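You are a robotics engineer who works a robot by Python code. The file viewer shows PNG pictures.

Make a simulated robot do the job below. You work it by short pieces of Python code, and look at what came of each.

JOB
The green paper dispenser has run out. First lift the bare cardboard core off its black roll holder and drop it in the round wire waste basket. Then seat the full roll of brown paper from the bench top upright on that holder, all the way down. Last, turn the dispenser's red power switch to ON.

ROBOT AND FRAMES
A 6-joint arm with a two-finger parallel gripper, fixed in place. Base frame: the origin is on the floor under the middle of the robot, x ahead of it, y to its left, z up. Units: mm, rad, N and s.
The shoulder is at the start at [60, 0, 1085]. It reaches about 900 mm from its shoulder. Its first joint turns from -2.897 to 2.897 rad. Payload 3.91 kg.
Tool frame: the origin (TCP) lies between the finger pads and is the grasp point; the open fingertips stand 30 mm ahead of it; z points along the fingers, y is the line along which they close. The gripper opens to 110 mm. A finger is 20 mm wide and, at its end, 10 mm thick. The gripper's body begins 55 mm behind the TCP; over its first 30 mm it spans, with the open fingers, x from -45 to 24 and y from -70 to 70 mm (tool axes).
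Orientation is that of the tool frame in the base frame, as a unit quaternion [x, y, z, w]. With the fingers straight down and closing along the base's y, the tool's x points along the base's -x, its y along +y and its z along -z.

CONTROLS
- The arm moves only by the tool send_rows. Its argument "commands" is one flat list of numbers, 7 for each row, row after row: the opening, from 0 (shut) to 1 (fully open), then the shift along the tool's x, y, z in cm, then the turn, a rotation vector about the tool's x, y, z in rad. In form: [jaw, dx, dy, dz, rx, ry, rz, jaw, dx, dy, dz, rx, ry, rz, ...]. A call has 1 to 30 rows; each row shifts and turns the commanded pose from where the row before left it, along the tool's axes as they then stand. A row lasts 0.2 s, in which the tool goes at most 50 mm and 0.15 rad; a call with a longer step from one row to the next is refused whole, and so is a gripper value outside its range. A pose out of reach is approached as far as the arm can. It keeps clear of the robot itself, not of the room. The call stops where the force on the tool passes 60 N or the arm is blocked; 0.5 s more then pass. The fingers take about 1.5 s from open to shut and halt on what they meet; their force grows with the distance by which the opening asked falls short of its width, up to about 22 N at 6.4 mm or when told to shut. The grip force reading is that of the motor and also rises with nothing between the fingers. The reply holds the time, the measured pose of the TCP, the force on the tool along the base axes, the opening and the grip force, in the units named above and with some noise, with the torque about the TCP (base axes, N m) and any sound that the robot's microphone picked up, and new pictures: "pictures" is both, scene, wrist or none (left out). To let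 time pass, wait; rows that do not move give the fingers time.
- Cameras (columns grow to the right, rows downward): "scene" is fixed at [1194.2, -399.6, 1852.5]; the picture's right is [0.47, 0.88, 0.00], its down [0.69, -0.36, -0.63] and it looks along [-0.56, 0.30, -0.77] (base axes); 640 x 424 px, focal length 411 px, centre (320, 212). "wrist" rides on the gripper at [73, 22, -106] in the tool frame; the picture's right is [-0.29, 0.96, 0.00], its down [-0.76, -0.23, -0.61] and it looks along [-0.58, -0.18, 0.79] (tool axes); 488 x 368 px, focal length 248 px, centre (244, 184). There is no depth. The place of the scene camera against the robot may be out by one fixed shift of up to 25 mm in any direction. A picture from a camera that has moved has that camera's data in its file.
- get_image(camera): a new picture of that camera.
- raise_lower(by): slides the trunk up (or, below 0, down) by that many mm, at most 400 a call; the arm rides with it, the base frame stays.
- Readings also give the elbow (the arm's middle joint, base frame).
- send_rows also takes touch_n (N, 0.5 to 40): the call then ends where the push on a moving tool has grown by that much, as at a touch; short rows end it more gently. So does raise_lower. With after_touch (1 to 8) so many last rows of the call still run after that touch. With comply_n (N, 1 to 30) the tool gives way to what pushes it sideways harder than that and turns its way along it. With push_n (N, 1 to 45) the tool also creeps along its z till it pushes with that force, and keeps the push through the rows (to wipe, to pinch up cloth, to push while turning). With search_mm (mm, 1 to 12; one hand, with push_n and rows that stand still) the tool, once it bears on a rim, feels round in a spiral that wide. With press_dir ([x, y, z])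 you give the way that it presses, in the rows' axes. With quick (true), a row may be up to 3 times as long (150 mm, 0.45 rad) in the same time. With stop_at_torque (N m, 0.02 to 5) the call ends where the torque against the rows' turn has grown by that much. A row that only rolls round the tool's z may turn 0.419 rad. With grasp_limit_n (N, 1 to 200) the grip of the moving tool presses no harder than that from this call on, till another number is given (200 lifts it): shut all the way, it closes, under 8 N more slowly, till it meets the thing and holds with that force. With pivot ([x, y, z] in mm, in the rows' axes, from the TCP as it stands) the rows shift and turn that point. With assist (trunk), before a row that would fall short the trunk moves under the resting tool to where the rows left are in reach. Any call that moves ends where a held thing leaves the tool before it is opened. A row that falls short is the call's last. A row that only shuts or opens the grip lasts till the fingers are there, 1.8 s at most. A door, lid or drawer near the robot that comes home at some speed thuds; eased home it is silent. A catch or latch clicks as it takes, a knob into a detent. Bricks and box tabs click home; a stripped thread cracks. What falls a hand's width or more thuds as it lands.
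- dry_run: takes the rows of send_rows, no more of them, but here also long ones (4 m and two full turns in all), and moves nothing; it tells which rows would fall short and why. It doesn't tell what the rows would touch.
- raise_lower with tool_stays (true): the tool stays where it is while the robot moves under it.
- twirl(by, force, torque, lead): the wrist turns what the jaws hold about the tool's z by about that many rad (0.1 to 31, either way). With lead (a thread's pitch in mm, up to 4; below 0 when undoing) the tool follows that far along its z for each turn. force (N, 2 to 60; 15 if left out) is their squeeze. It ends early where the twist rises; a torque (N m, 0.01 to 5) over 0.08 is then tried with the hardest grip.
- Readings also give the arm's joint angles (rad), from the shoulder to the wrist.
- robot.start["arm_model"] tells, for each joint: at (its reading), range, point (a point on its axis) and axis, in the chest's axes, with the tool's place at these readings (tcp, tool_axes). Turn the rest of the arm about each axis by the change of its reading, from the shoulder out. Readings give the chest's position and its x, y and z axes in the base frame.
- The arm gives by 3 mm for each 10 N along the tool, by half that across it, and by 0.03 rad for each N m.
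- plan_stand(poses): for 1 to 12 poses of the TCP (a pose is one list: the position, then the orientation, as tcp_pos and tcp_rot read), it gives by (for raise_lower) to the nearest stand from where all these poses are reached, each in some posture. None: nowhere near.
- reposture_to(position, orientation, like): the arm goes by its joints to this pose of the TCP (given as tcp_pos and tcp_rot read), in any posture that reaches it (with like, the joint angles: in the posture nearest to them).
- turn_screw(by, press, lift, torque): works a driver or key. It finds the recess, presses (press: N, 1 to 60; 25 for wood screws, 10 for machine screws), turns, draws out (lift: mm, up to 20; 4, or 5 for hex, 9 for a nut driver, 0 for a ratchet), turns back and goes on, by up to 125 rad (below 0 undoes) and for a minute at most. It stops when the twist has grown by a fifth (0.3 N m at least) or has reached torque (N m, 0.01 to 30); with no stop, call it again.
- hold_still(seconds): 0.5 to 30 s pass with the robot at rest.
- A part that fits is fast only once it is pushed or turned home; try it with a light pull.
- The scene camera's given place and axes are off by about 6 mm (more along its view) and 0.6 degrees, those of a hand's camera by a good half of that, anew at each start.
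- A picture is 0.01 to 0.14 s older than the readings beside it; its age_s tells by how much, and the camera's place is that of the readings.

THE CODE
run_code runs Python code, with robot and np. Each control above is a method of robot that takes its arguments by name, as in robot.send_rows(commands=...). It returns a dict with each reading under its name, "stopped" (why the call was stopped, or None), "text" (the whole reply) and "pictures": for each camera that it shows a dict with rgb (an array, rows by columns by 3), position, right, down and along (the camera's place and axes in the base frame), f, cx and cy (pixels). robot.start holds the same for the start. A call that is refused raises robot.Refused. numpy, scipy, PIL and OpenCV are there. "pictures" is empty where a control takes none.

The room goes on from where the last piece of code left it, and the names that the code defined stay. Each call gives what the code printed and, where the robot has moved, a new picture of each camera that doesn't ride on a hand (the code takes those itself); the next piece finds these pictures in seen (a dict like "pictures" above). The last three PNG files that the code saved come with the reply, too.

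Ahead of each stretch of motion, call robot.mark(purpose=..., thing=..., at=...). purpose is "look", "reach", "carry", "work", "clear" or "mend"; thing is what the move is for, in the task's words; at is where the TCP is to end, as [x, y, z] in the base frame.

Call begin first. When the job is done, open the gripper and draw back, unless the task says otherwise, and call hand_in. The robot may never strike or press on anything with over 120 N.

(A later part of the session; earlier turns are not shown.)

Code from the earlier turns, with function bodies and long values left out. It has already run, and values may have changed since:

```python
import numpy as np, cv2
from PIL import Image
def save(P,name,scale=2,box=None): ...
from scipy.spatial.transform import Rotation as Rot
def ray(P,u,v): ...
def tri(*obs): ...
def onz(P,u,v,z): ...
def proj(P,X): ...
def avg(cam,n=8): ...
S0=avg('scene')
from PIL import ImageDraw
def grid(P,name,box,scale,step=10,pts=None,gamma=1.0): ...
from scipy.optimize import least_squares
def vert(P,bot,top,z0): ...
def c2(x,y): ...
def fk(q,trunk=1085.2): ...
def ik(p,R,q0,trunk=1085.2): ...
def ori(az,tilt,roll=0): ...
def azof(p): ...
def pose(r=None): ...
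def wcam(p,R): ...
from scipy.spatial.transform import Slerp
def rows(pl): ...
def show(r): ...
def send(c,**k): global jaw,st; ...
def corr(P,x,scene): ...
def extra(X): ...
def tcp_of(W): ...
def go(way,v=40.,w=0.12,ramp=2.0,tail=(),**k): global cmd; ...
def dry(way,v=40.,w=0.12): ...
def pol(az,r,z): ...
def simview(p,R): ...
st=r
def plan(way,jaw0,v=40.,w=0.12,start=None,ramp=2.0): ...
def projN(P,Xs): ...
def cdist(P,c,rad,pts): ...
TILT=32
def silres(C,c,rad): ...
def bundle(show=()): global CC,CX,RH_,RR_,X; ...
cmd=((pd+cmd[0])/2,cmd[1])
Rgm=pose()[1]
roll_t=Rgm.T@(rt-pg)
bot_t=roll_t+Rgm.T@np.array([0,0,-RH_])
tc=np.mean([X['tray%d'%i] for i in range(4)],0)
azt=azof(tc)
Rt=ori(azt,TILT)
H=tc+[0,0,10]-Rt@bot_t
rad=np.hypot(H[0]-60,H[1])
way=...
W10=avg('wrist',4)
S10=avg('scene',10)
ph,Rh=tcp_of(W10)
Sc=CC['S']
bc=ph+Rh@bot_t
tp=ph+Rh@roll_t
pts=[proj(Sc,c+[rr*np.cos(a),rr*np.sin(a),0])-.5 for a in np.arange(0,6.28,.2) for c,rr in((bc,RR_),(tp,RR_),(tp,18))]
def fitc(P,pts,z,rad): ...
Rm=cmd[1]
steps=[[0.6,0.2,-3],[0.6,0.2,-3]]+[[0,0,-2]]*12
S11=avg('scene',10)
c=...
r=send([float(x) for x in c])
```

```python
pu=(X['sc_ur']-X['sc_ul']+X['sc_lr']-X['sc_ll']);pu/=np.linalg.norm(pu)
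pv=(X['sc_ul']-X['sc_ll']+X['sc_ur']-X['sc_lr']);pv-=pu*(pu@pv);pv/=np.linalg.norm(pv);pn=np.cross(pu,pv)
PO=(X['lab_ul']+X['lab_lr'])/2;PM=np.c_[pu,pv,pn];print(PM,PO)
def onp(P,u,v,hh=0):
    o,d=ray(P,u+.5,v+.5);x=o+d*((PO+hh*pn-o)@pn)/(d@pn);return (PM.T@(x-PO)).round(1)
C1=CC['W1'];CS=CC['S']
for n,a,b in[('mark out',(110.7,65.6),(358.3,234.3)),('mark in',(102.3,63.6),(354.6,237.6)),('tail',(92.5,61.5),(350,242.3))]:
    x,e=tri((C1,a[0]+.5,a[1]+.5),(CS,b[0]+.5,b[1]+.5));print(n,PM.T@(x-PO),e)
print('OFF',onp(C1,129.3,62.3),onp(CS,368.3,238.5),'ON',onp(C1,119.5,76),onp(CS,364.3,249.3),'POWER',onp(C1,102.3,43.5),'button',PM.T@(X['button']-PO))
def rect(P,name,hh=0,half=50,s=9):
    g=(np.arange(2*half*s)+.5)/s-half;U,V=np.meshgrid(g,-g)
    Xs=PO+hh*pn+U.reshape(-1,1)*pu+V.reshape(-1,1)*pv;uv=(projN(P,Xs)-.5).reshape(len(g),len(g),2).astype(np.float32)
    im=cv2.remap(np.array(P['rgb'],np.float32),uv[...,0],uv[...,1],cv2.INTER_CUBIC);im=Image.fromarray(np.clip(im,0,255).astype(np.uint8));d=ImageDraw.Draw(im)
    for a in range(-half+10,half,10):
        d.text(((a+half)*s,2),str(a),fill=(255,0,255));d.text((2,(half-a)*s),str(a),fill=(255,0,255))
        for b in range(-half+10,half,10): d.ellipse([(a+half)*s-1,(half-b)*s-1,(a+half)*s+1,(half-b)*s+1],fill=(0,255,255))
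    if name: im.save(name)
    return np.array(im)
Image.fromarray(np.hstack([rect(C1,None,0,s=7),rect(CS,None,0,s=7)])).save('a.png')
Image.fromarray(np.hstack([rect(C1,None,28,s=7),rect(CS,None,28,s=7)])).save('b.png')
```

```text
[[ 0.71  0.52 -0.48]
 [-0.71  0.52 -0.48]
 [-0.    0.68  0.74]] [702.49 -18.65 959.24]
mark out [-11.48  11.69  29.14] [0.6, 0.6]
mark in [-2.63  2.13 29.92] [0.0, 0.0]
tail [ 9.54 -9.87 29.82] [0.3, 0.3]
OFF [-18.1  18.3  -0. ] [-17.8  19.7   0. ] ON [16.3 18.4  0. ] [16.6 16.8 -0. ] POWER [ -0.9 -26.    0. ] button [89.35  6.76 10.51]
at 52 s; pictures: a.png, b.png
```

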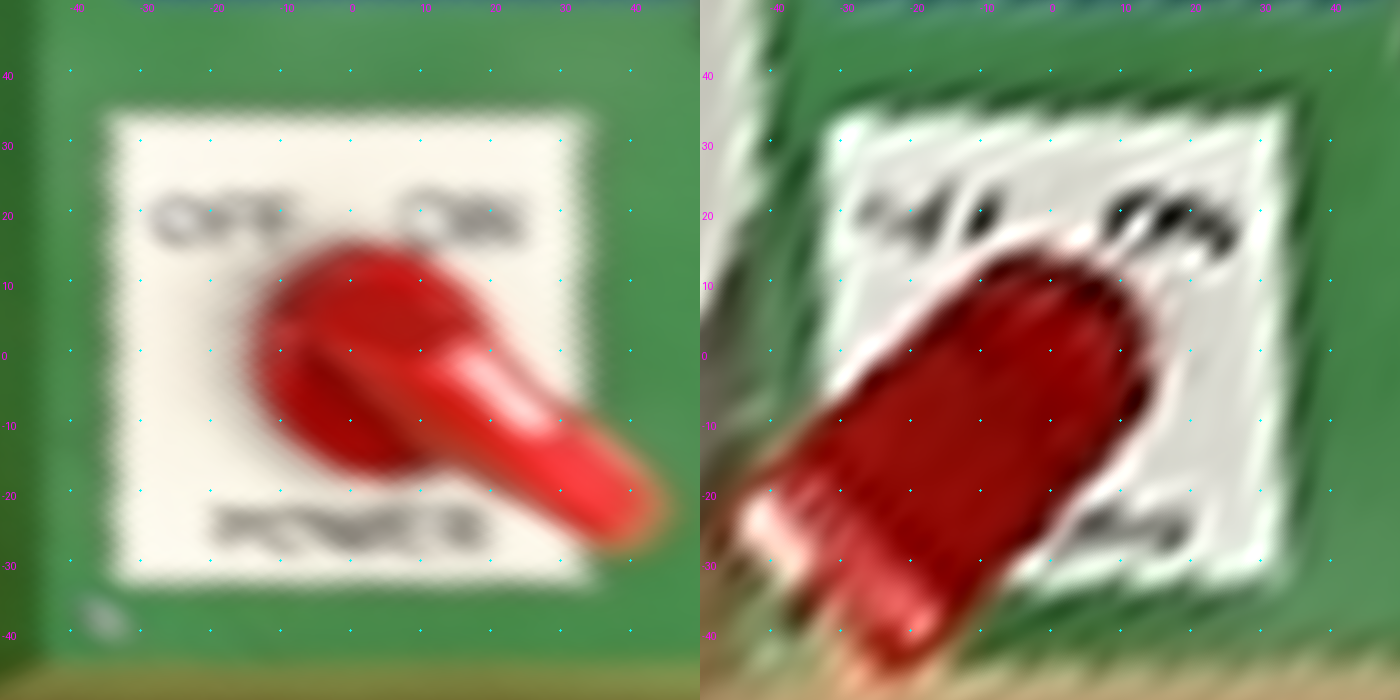

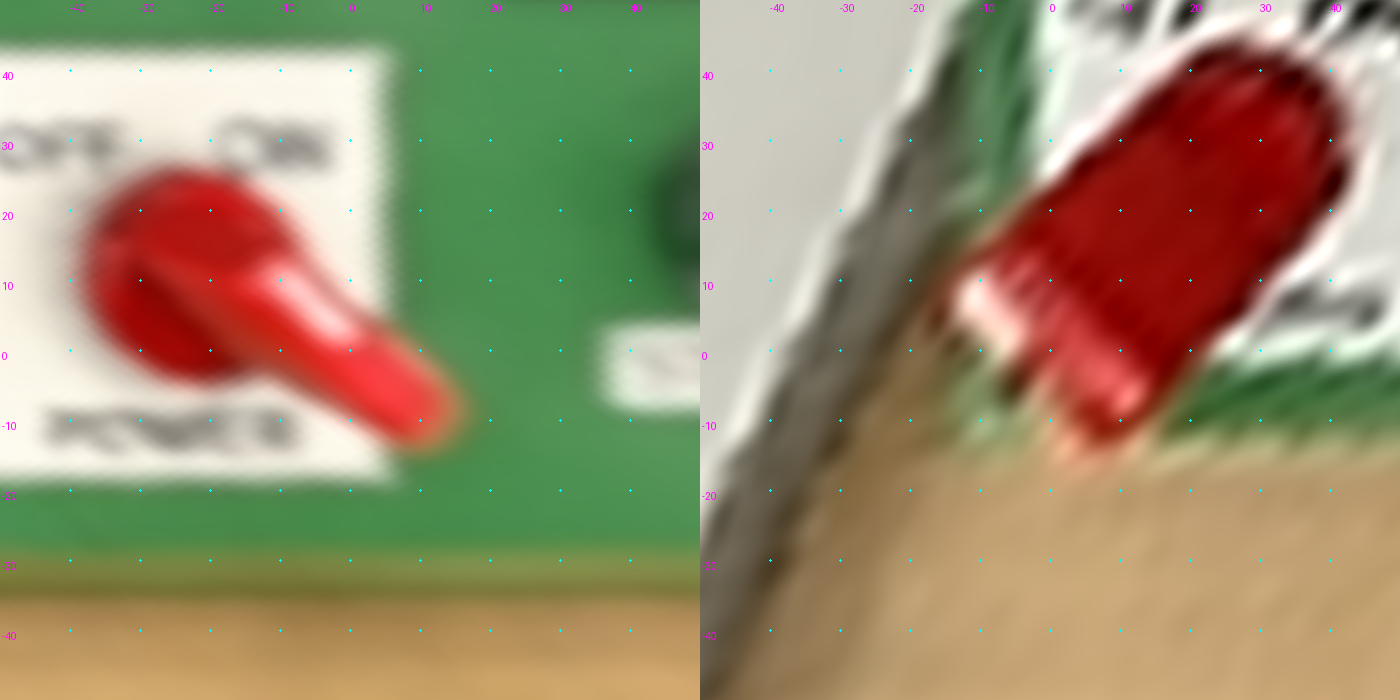

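```python
def kori(a):  # a: pointer angle, clockwise from up, degrees
    a=np.radians(a);x=-(np.sin(a)*pu+np.cos(a)*pv);z=-pn;return np.c_[x,np.cross(z,x),z]
K=PO+PM@[-0.5,0.5,0]
cmd=(pose()[0]+[0,0,-2],Rm)
back=cmd[0]-110*Rm[:,2];Kpre=K+pn*105
mid=np.array([618,120,1180.]);Rmid=Slerp([0,1],Rot.from_matrix([Rm,kori(-45)]))(0.45).as_matrix()
way=[(cmd[0]-55*Rm[:,2],Rm,1.),(back,Rm,1.),(mid,Rmid,.7),(Kpre,kori(-45),.4)]
pl=plan(way+[(K+pn*41,kori(-45),.3),(K+pn*41,kori(45),0)],1,38,0.12,cmd);q=st['joint angles']
for P,Q,j in pl[1][::2]:
    q,e=ik(P,Q,q,1059);tips=[np.hypot(*(P+Q@[0,s*60,30]-[752,325,0])[:2]).round() for s in(-1,1)];print(P.round(),q,round(e,1),tips,(P+Q@[0,60,30])[2].round())
dry(way,v=38)
```

```text
[ 735.  317. 1143.] [-0.44  0.81  0.    0.9   0.    0.41 -0.  ] 0.0 [np.float64(61.0), np.float64(60.0)] 1127.0
[ 687.  295. 1178.] [-0.44  0.64  0.    1.09 -0.    0.4   0.  ] 0.0 [np.float64(75.0), np.float64(76.0)] 1162.0
[ 643.  250. 1194.] [-0.37  0.47  0.    1.28  0.25  0.41 -0.39] 0.0 [np.float64(128.0), np.float64(118.0)] 1173.0
[ 624.  177. 1187.] [-0.2   0.39  0.    1.4   0.62  0.51 -1.  ] 0.0 [np.float64(193.0), np.float64(171.0)] 1159.0
[ 618.  102. 1176.] [-0.02  0.38  0.    1.42  0.79  0.7  -1.45] 0.0 [np.float64(255.0), np.float64(234.0)] 1140.0
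[ 623.   33. 1146.] [ 0.15  0.45  0.    1.39  0.86  0.84 -1.78] 0.0 [np.float64(312.0), np.float64(295.0)] 1104.0
[ 633.  -28. 1102.] [ 0.27  0.57  0.    1.33  0.87  0.93 -2.05] 0.0 [np.float64(362.0), np.float64(353.0)] 1056.0
[ 650.  -68. 1042.] [ 0.33  0.73  0.    1.24  0.83  0.97 -2.3 ] 0.0 [np.float64(389.0), np.float64(395.0)] 992.0
[683. -38. 990.] [ 0.25  0.86  0.    1.18  0.86  0.88 -2.31] 0.0 [np.float64(357.0), np.float64(356.0)] 939.0
[683. -38. 990.] [ 0.25  0.86  0.    1.18  0.86  0.88 -2.07] 0.0 [np.float64(369.0), np.float64(345.0)] 947.0
[683. -38. 990.] [ 0.25  0.86  0.    1.18  0.86  0.88 -1.83] 0.0 [np.float64(380.0), np.float64(333.0)] 956.0
[683. -38. 990.] [ 0.25  0.86  0.    1.18  0.86  0.88 -1.59] 0.0 [np.float64(389.0), np.float64(323.0)] 966.0
[683. -38. 990.] [ 0.25  0.86  0.    1.18  0.86  0.88 -1.35] 0.0 [np.float64(396.0), np.float64(314.0)] 975.0
[683. -38. 990.] [ 0.25  0.86  0.    1.18  0.86  0.88 -1.11] 0.0 [np.float64(401.0), np.float64(307.0)] 984.0
[683. -38. 990.] [ 0.25  0.86  0.    1.18  0.86  0.88 -0.87] 0.0 [np.float64(403.0), np.float64(304.0)] 993.0
[683. -38. 990.] [ 0.25  0.86  0.    1.18  0.86  0.88 -0.75] 0.0 [np.float64(403.0), np.float64(303.0)] 996.0
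16 rows every row is in reach
at 52 s; pictures: scene
```

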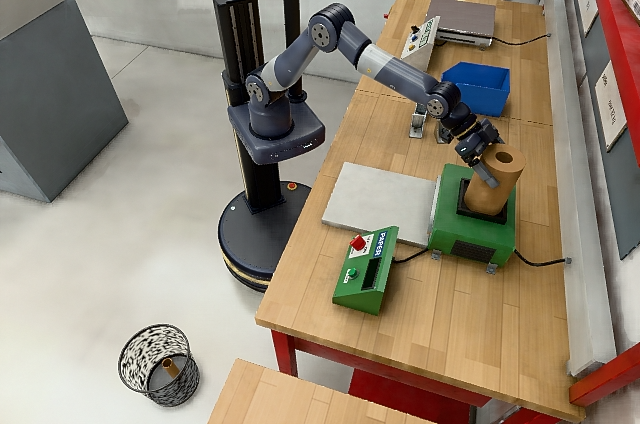

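```python
robot.mark(purpose='clear',thing='full roll of brown paper',at=back.round().tolist())
r=send([1.0,0,0,0,0,0,0])
if r['width']>108:
    r=go([(back,Rm,1.)],v=32)
    S12=avg('scene',8);grid(S12,'b.png',(445,125,535,235),10,gamma=.6)
    print('roll top',onz(CS,504.3,157.5,1164.5))
```

```text
t 54.1 stopped None p [ 744.9  321.8 1138.7] az 25.4 tilt 32.4 y_z 0.001 F [-0.1, 0.2, 0.5] T [-0.05, 0.04, 0.03] w 109.8 g 0.1 q [-0.44, 0.846, 0.0, 0.855, 0.007, 0.431, -0.007] chest 1058.7
6 rows
t 55.8 stopped None p [ 660.2  283.1 1194.8] az 25.4 tilt 32.4 y_z 0.001 F [-0.6, 0.5, -1.1] T [0.03, -0.03, 0.01] w 109.8 g 0.1 q [-0.44, 0.541, 0.0, 1.185, 0.005, 0.407, -0.005] chest 1058.7
   err [-0.41  1.35 -0.09] rot err [-2.  7.  2.]
roll top [ 753.98  326.81 1164.5 ]
at 56 s; pictures: scene, b.png
```

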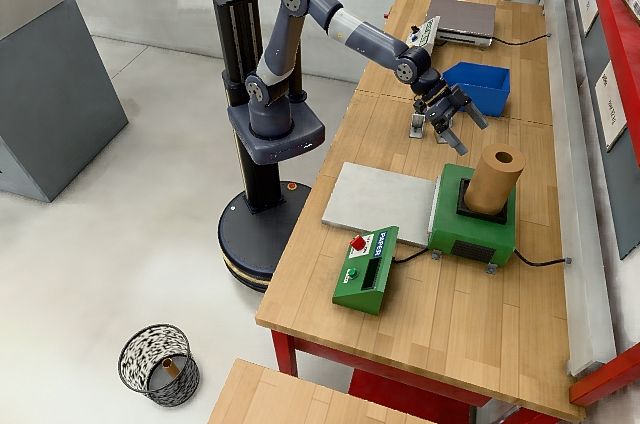

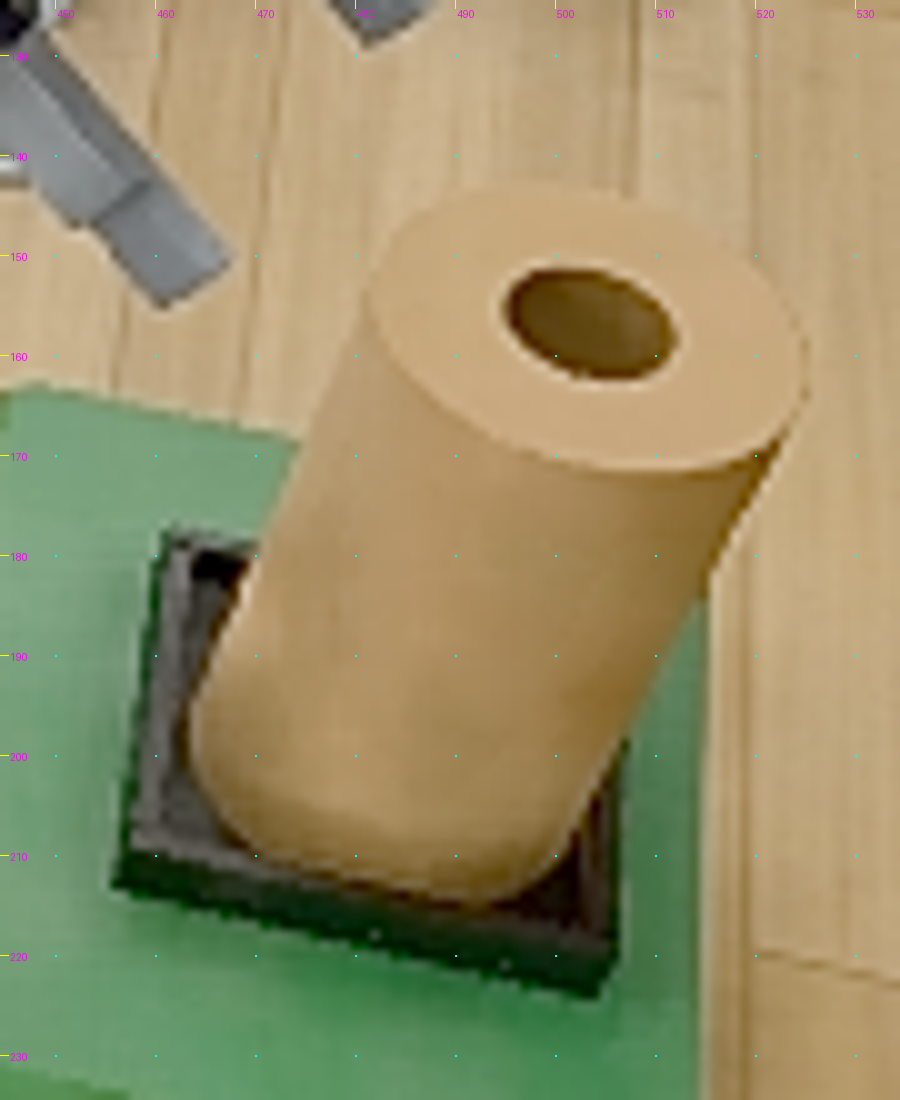

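```python
W12=avg('wrist',4)
cmd=(pose()[0],cmd[1])
way=[(mid,Rmid,.7),(Kpre,kori(-45),.4)]
robot.mark(purpose='reach',thing='red power switch',at=(K+pn*41).round().tolist())
r=go(way,v=38)
W13=avg('wrist',6);C13=corr(W13,CX,False);pk,Rk=tcp_of(W13);print(pk,PM.T@(pk-K))
grid(W13,'a.png',(100,0,400,240),4,step=20)
Image.fromarray(np.hstack([rect(C13,None,0,s=7),rect(C13,None,29.5,s=7)])).save('b.png')
grid(W12,'c.png',(0,0,488,260),2,step=20)
```

```text
13 rows
t 59.5 stopped None p [ 652.3  -67.3 1036. ] az 45.2 tilt 47.5 y_z -0.476 F [-0.4, -0.3, -0.3] T [-0.02, 0.05, 0.01] w 43.9 g 0.1 q [0.321, 0.742, 0.0, 1.23, 0.822, 0.969, -2.306] chest 1058.6
   err [ 0.21  0.99 -0.84] rot err [-1.  3.  1.]
[ 653.21  -66.69 1036.51] [ -0.34   1.19 103.45]
at 60 s; pictures: scene, a.png, b.png, c.png
```

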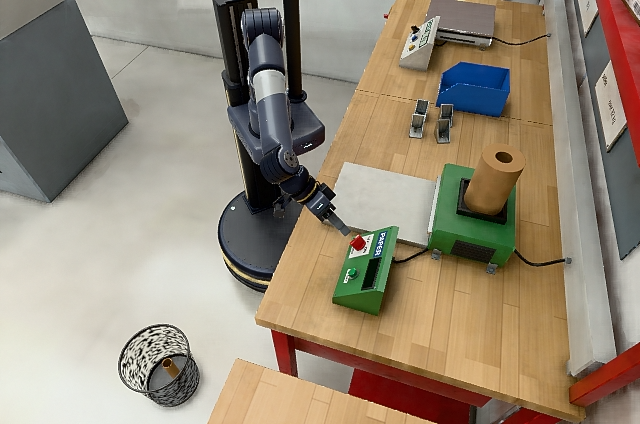

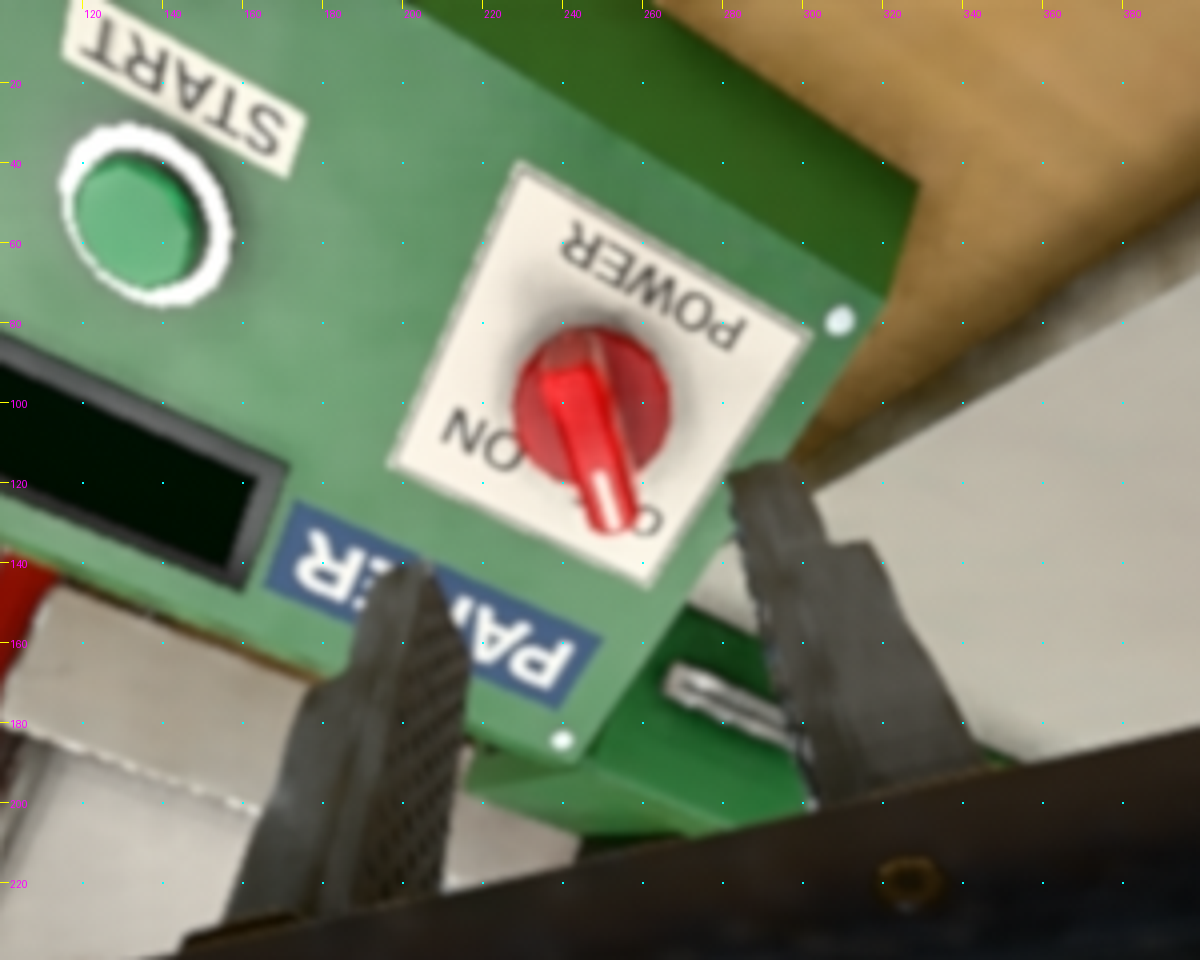

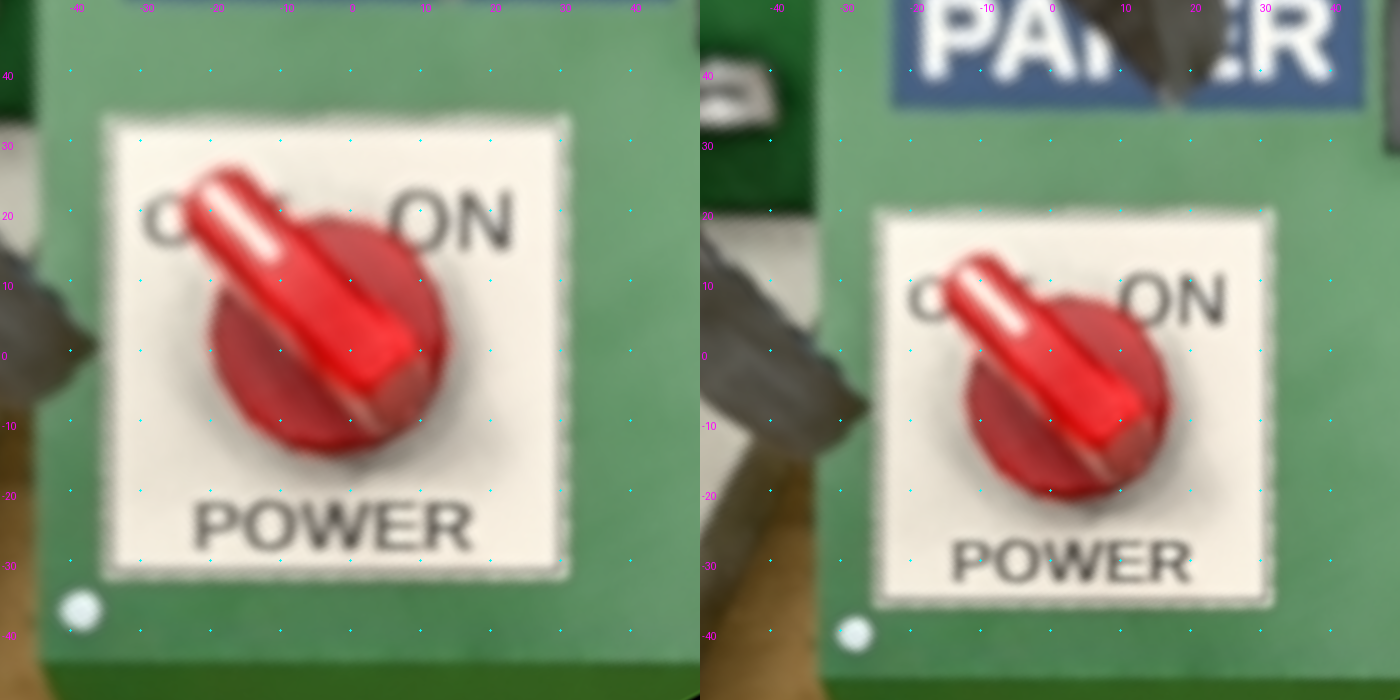

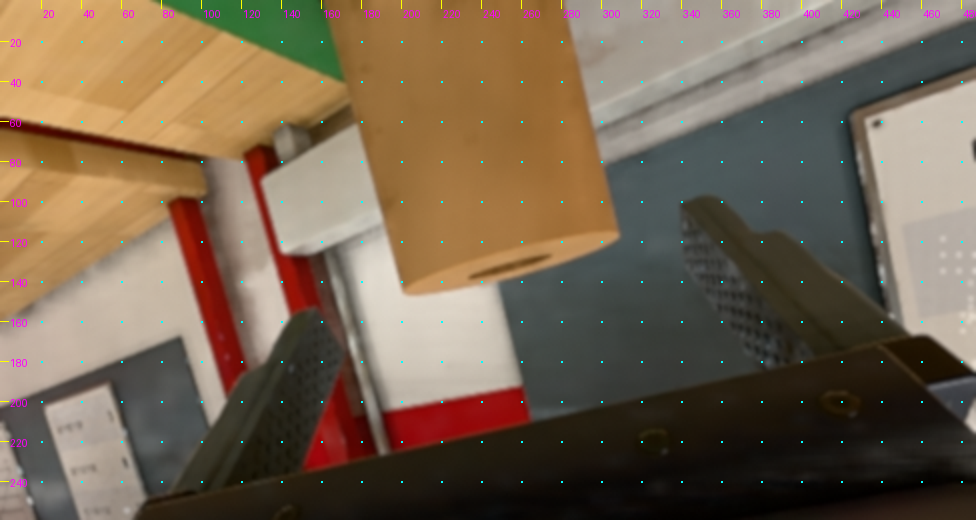

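```python
K=PO+PM@[-1.8,0.4,0];Kg=K+pn*42
cmd=((pk+pose()[0])/2,cmd[1])
robot.mark(purpose='reach',thing='red power switch',at=Kg.round().tolist())
r=go([(Kg,kori(-45),.24)],v=22,tail=[0.0])
W14=avg('wrist',3);print(PM.T@(pose()[0]-K),PM.T@(tcp_of(W14)[0]-K))
grid(W14,'a.png',(100,0,400,240),4,step=20);grid(avg('scene',4),'b.png',(310,190,410,320),7)
```

```text
6 rows
t 61.6 stopped None p [681.1 -38.4 990.6] az 45.3 tilt 47.8 y_z -0.472 F [1.6, -0.7, 1.2] T [0.0, 0.08, 0.0] w 10.9 g 22.2 q [0.255, 0.848, 0.0, 1.19, 0.853, 0.88, -2.316] chest 1058.6
   err [-0.2  -1.13  0.18] rot err [-2.  8.  1.]
[ 0.66 -0.57 42.77] [-0.04  0.22 42.53]
at 62 s; pictures: scene, a.png, b.png
```

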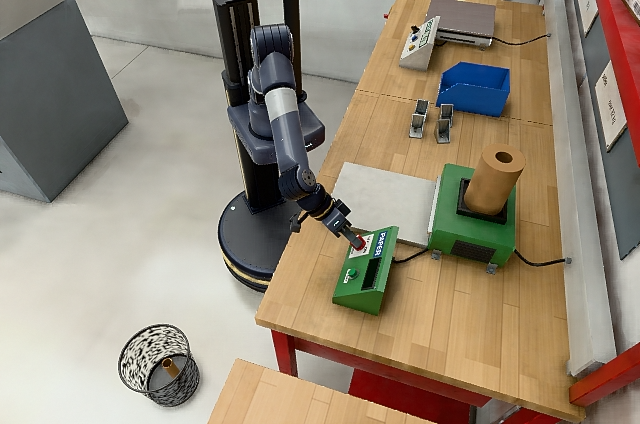

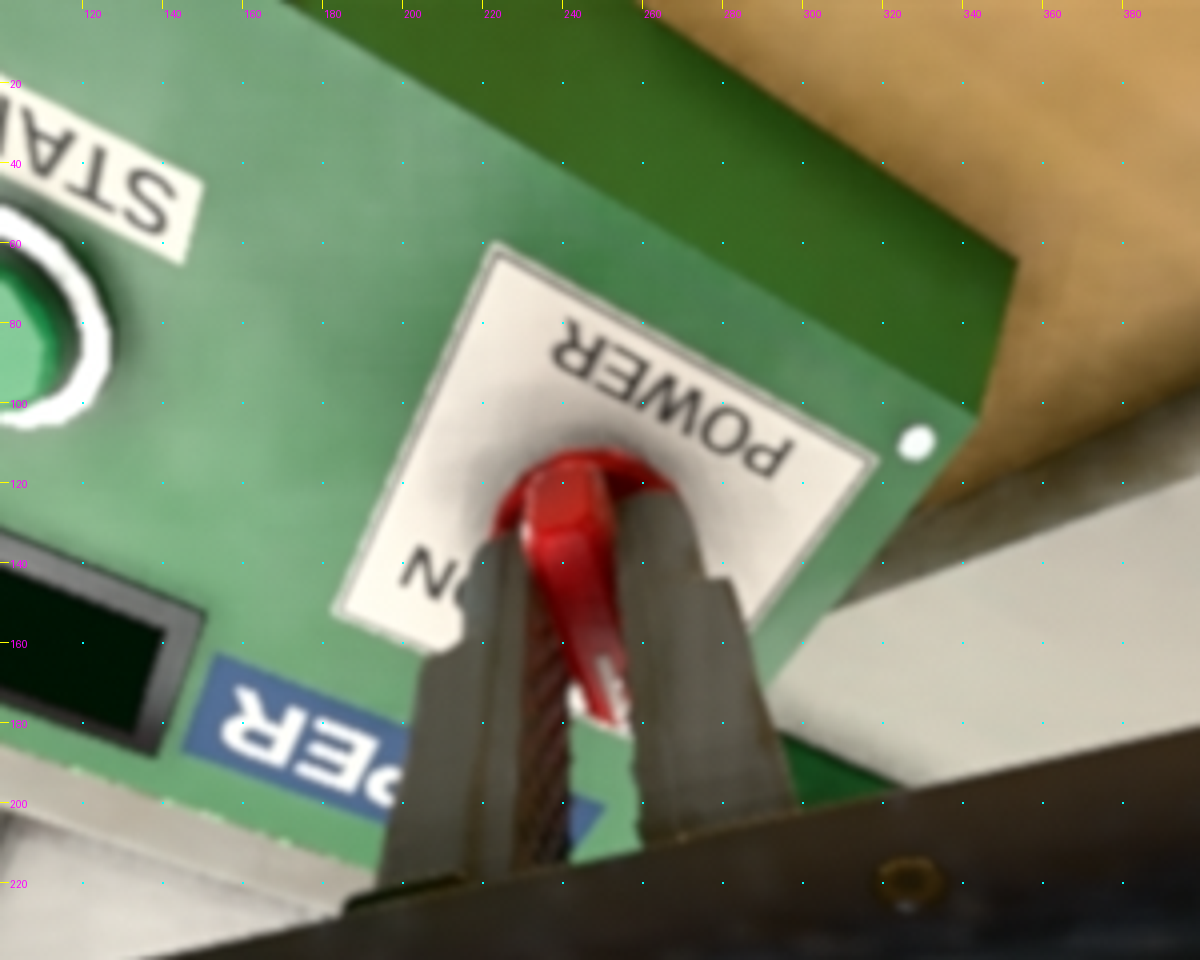

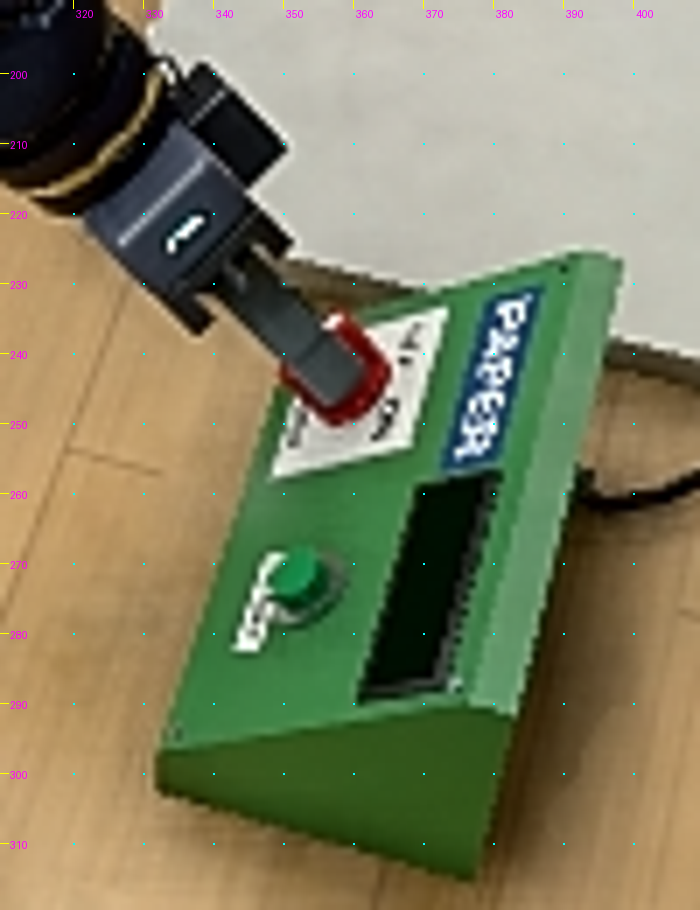

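```python
robot.mark(purpose='work',thing='red power switch',at=Kg.round().tolist())
st_=np.array([.08]+[.15]*9+[.09,.05]);st_*=np.pi/2/st_.sum()*0.9995;print(st_.sum(),st_.max())
c=[]
for a in st_: c+=[0.0,0,0,0,0,0,float(a)]
r=send(c,stop_at_torque=0.7);print(r['text'])
x=PM.T@(-pose()[1][:,0]);print('pointer angle by hand',np.degrees(np.arctan2(x[0],x[1])),'torque about axis',np.array(r['torque'])@-pn)
W15=avg('wrist',3)
grid(W15,'a.png',(100,0,420,240),4,step=20);grid(avg('scene',4),'b.png',(310,190,410,320),7)
```

```text
1.5700109286314994 0.1500010441367675
t 64.6 stopped None p [680.5 -37.3 992.2] az 44.8 tilt 47.8 y_z 0.474 F [-2.1, 1.6, 0.1] T [-0.27, 0.29, 0.01] w 10.9 g 21.8 q [0.253, 0.846, 0.0, 1.196, 0.853, 0.874, -0.747] chest 1058.6
  >> heard: click
t: 64.6
tcp_pos: [680.5, -37.3, 992.2]
tcp_rot: [0.001, 0.933, 0.254, 0.255]
wrist_force: [-2.1, 1.6, 0.1]
torque: [-0.27, 0.29, 0.01]
width: 10.9
grip_force: 21.8
joint angles: [0.253, 0.846, 0.0, 1.196, 0.853, 0.874, -0.747]
elbow: [305.0, -62.0, 1322.9]
joints allow a turn about the tool's z of: [3.665, -2.269]
trunk travel left (down, up): [-499.0, 91.0]
chest position: [0.5, 0.4, 1058.6]
chest axes: [[1.0, 0.0, -0.0011], [0.0, 1.0, -0.0004], [0.0011, 0.0004, 1.0]]
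heard: click
pointer angle by hand 45.04877802720964 torque about axis 0.002060980598589293
at 65 s; pictures: scene, a.png, b.png
```

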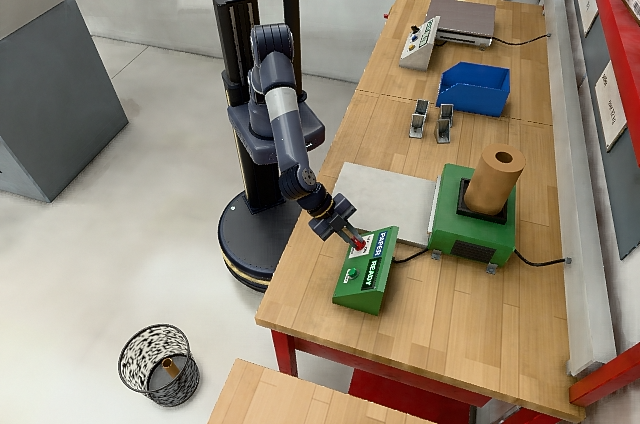

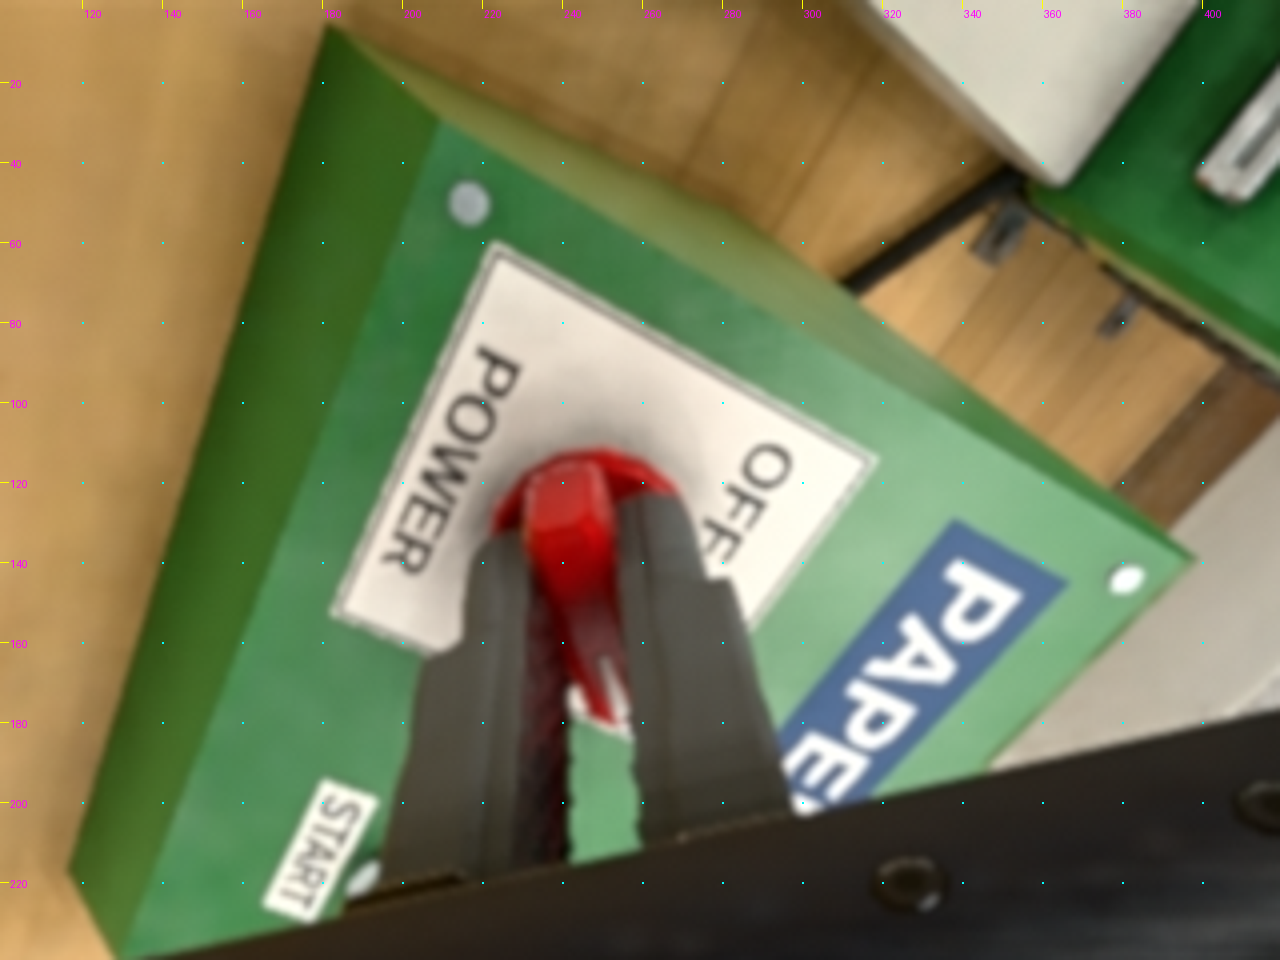

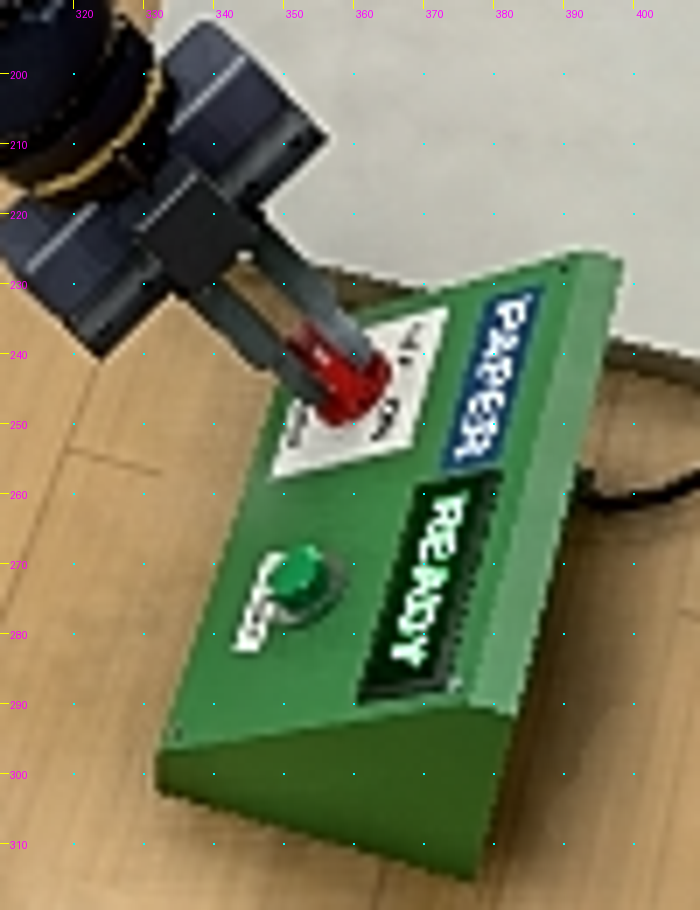

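```python
cmd=(Kg.copy(),kori(45));endp=K+pn*180
robot.mark(purpose='clear',thing='red power switch',at=endp.round().tolist())
c=[0.3,0,0,0,0,0,0]+rows(plan([(K+pn*80,kori(45),.5),(endp,kori(45),1.)],0.3,30,0.12,cmd))
r=send(c)
W16=avg('wrist',3);S16=avg('scene',8);C16=corr(W16,CX,False);print(r['width'])
rect(C16,'a.png',0,half=60,s=6)
save(S16,'b.png',2.2)
d=np.abs(S16['rgb']-S0['rgb']).max(2);Image.fromarray(np.clip(d*3,0,255).astype(np.uint8)).resize((1280,848)).save('c.png')
```

```text
t 66.9 stopped None p [ 614.3 -104.7 1093.1] az 45.1 tilt 47.6 y_z 0.478 F [0.0, 0.2, 0.3] T [-0.03, 0.04, 0.01] w 109.6 g 0.1 q [0.419, 0.616, 0.0, 1.258, 0.785, 1.103, -0.728] chest 1058.6
109.6
at 67 s; pictures: scene, a.png, b.png, c.png
```

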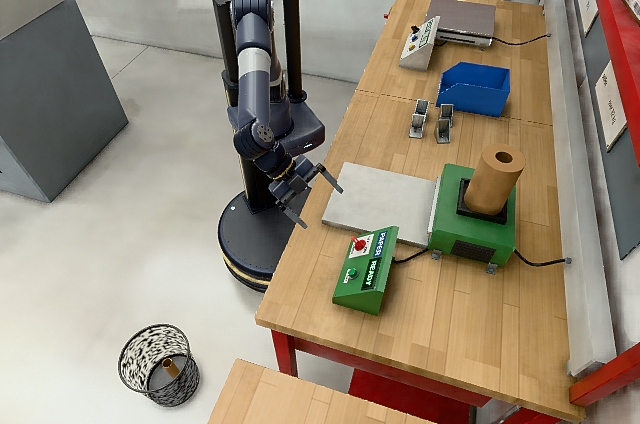

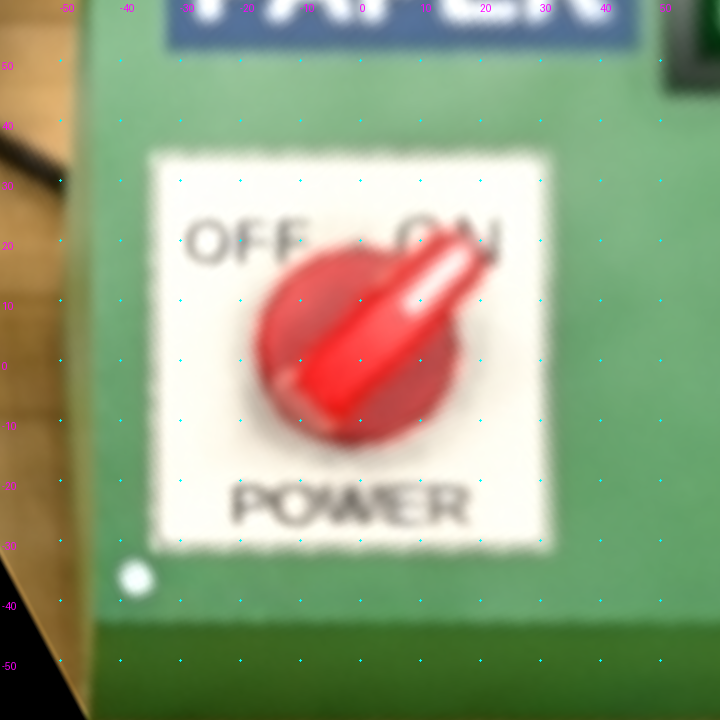

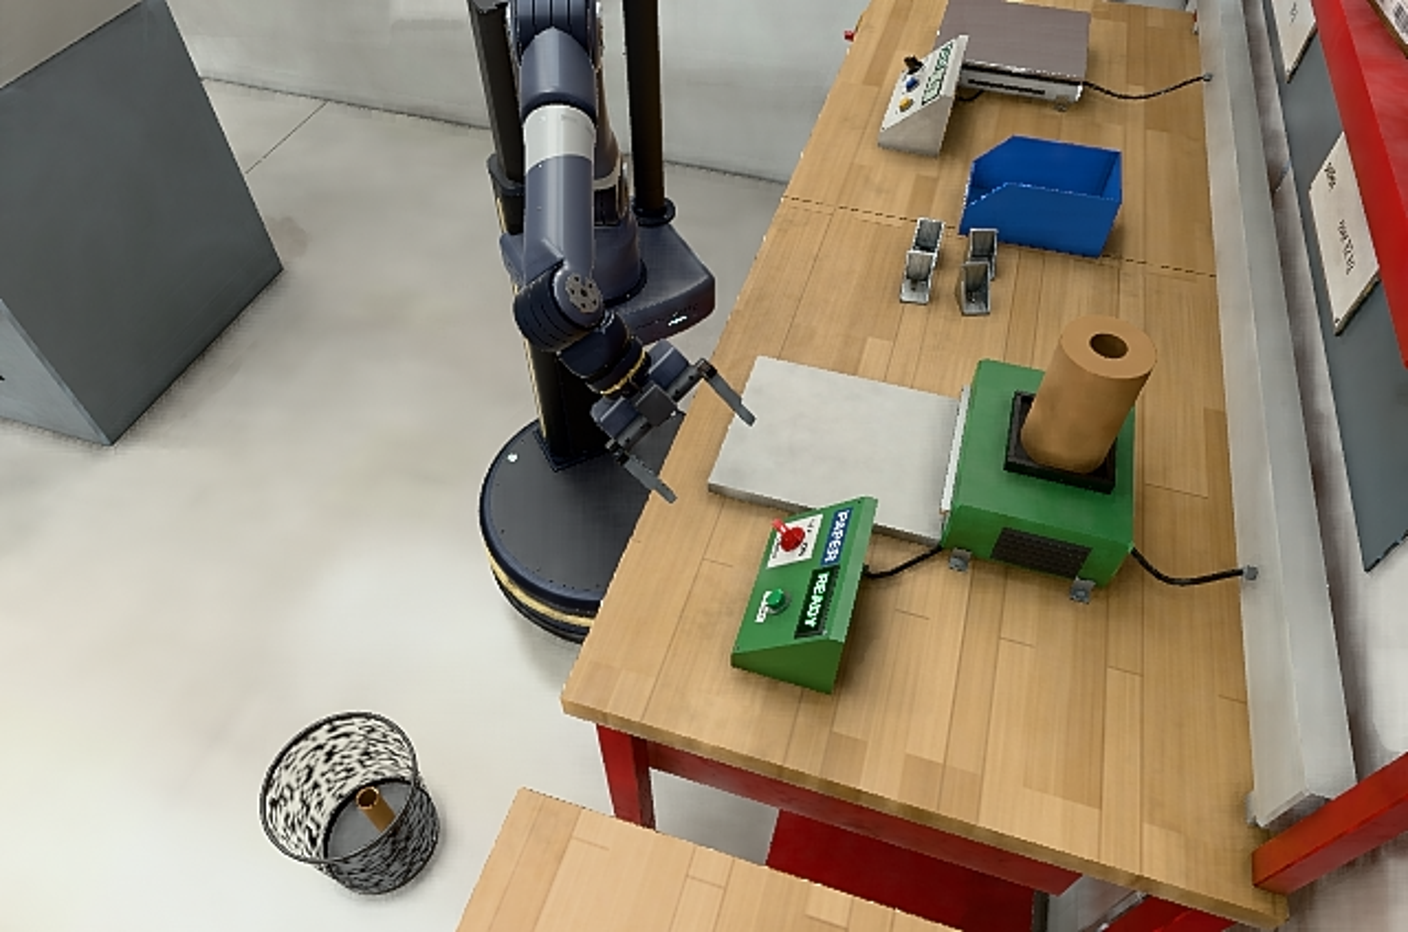

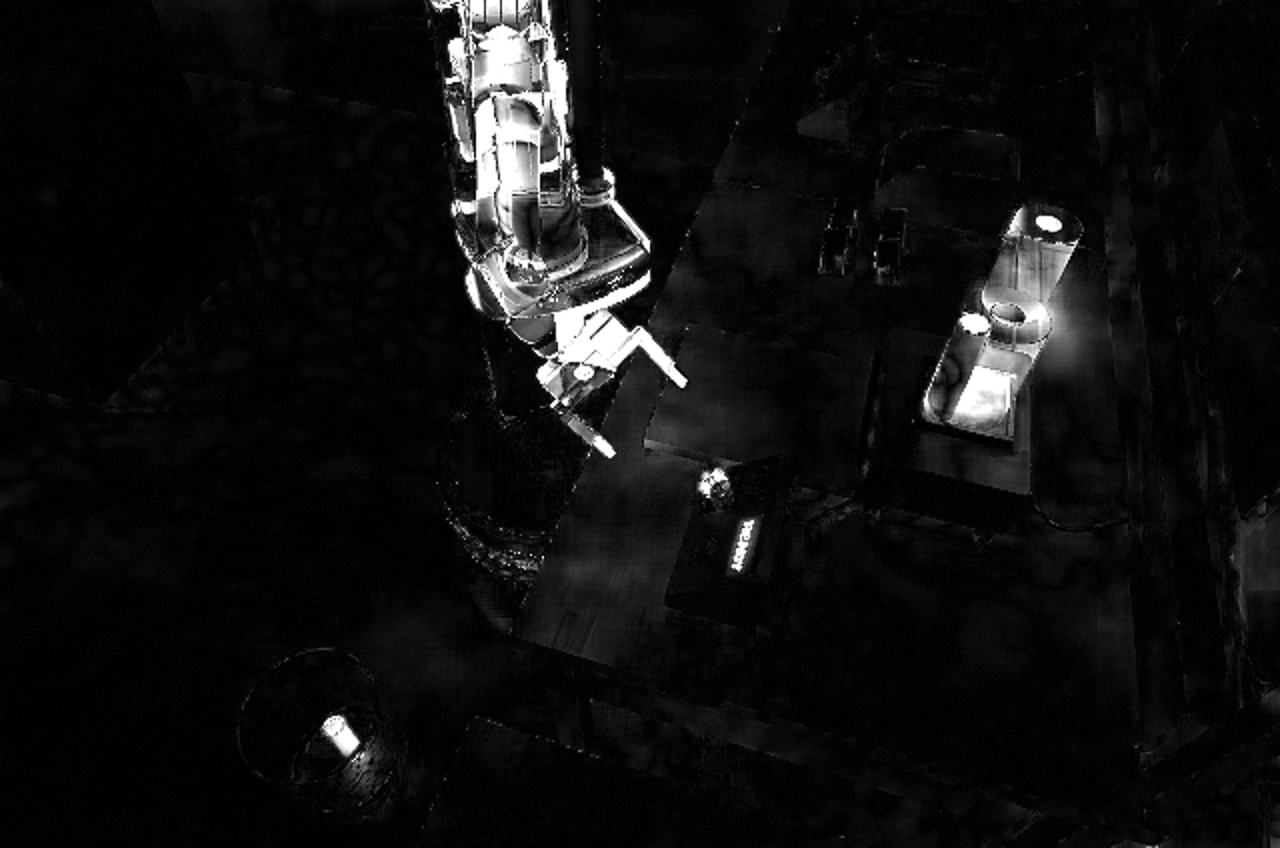

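Request:
hand_in()

```text
Handed in.
```

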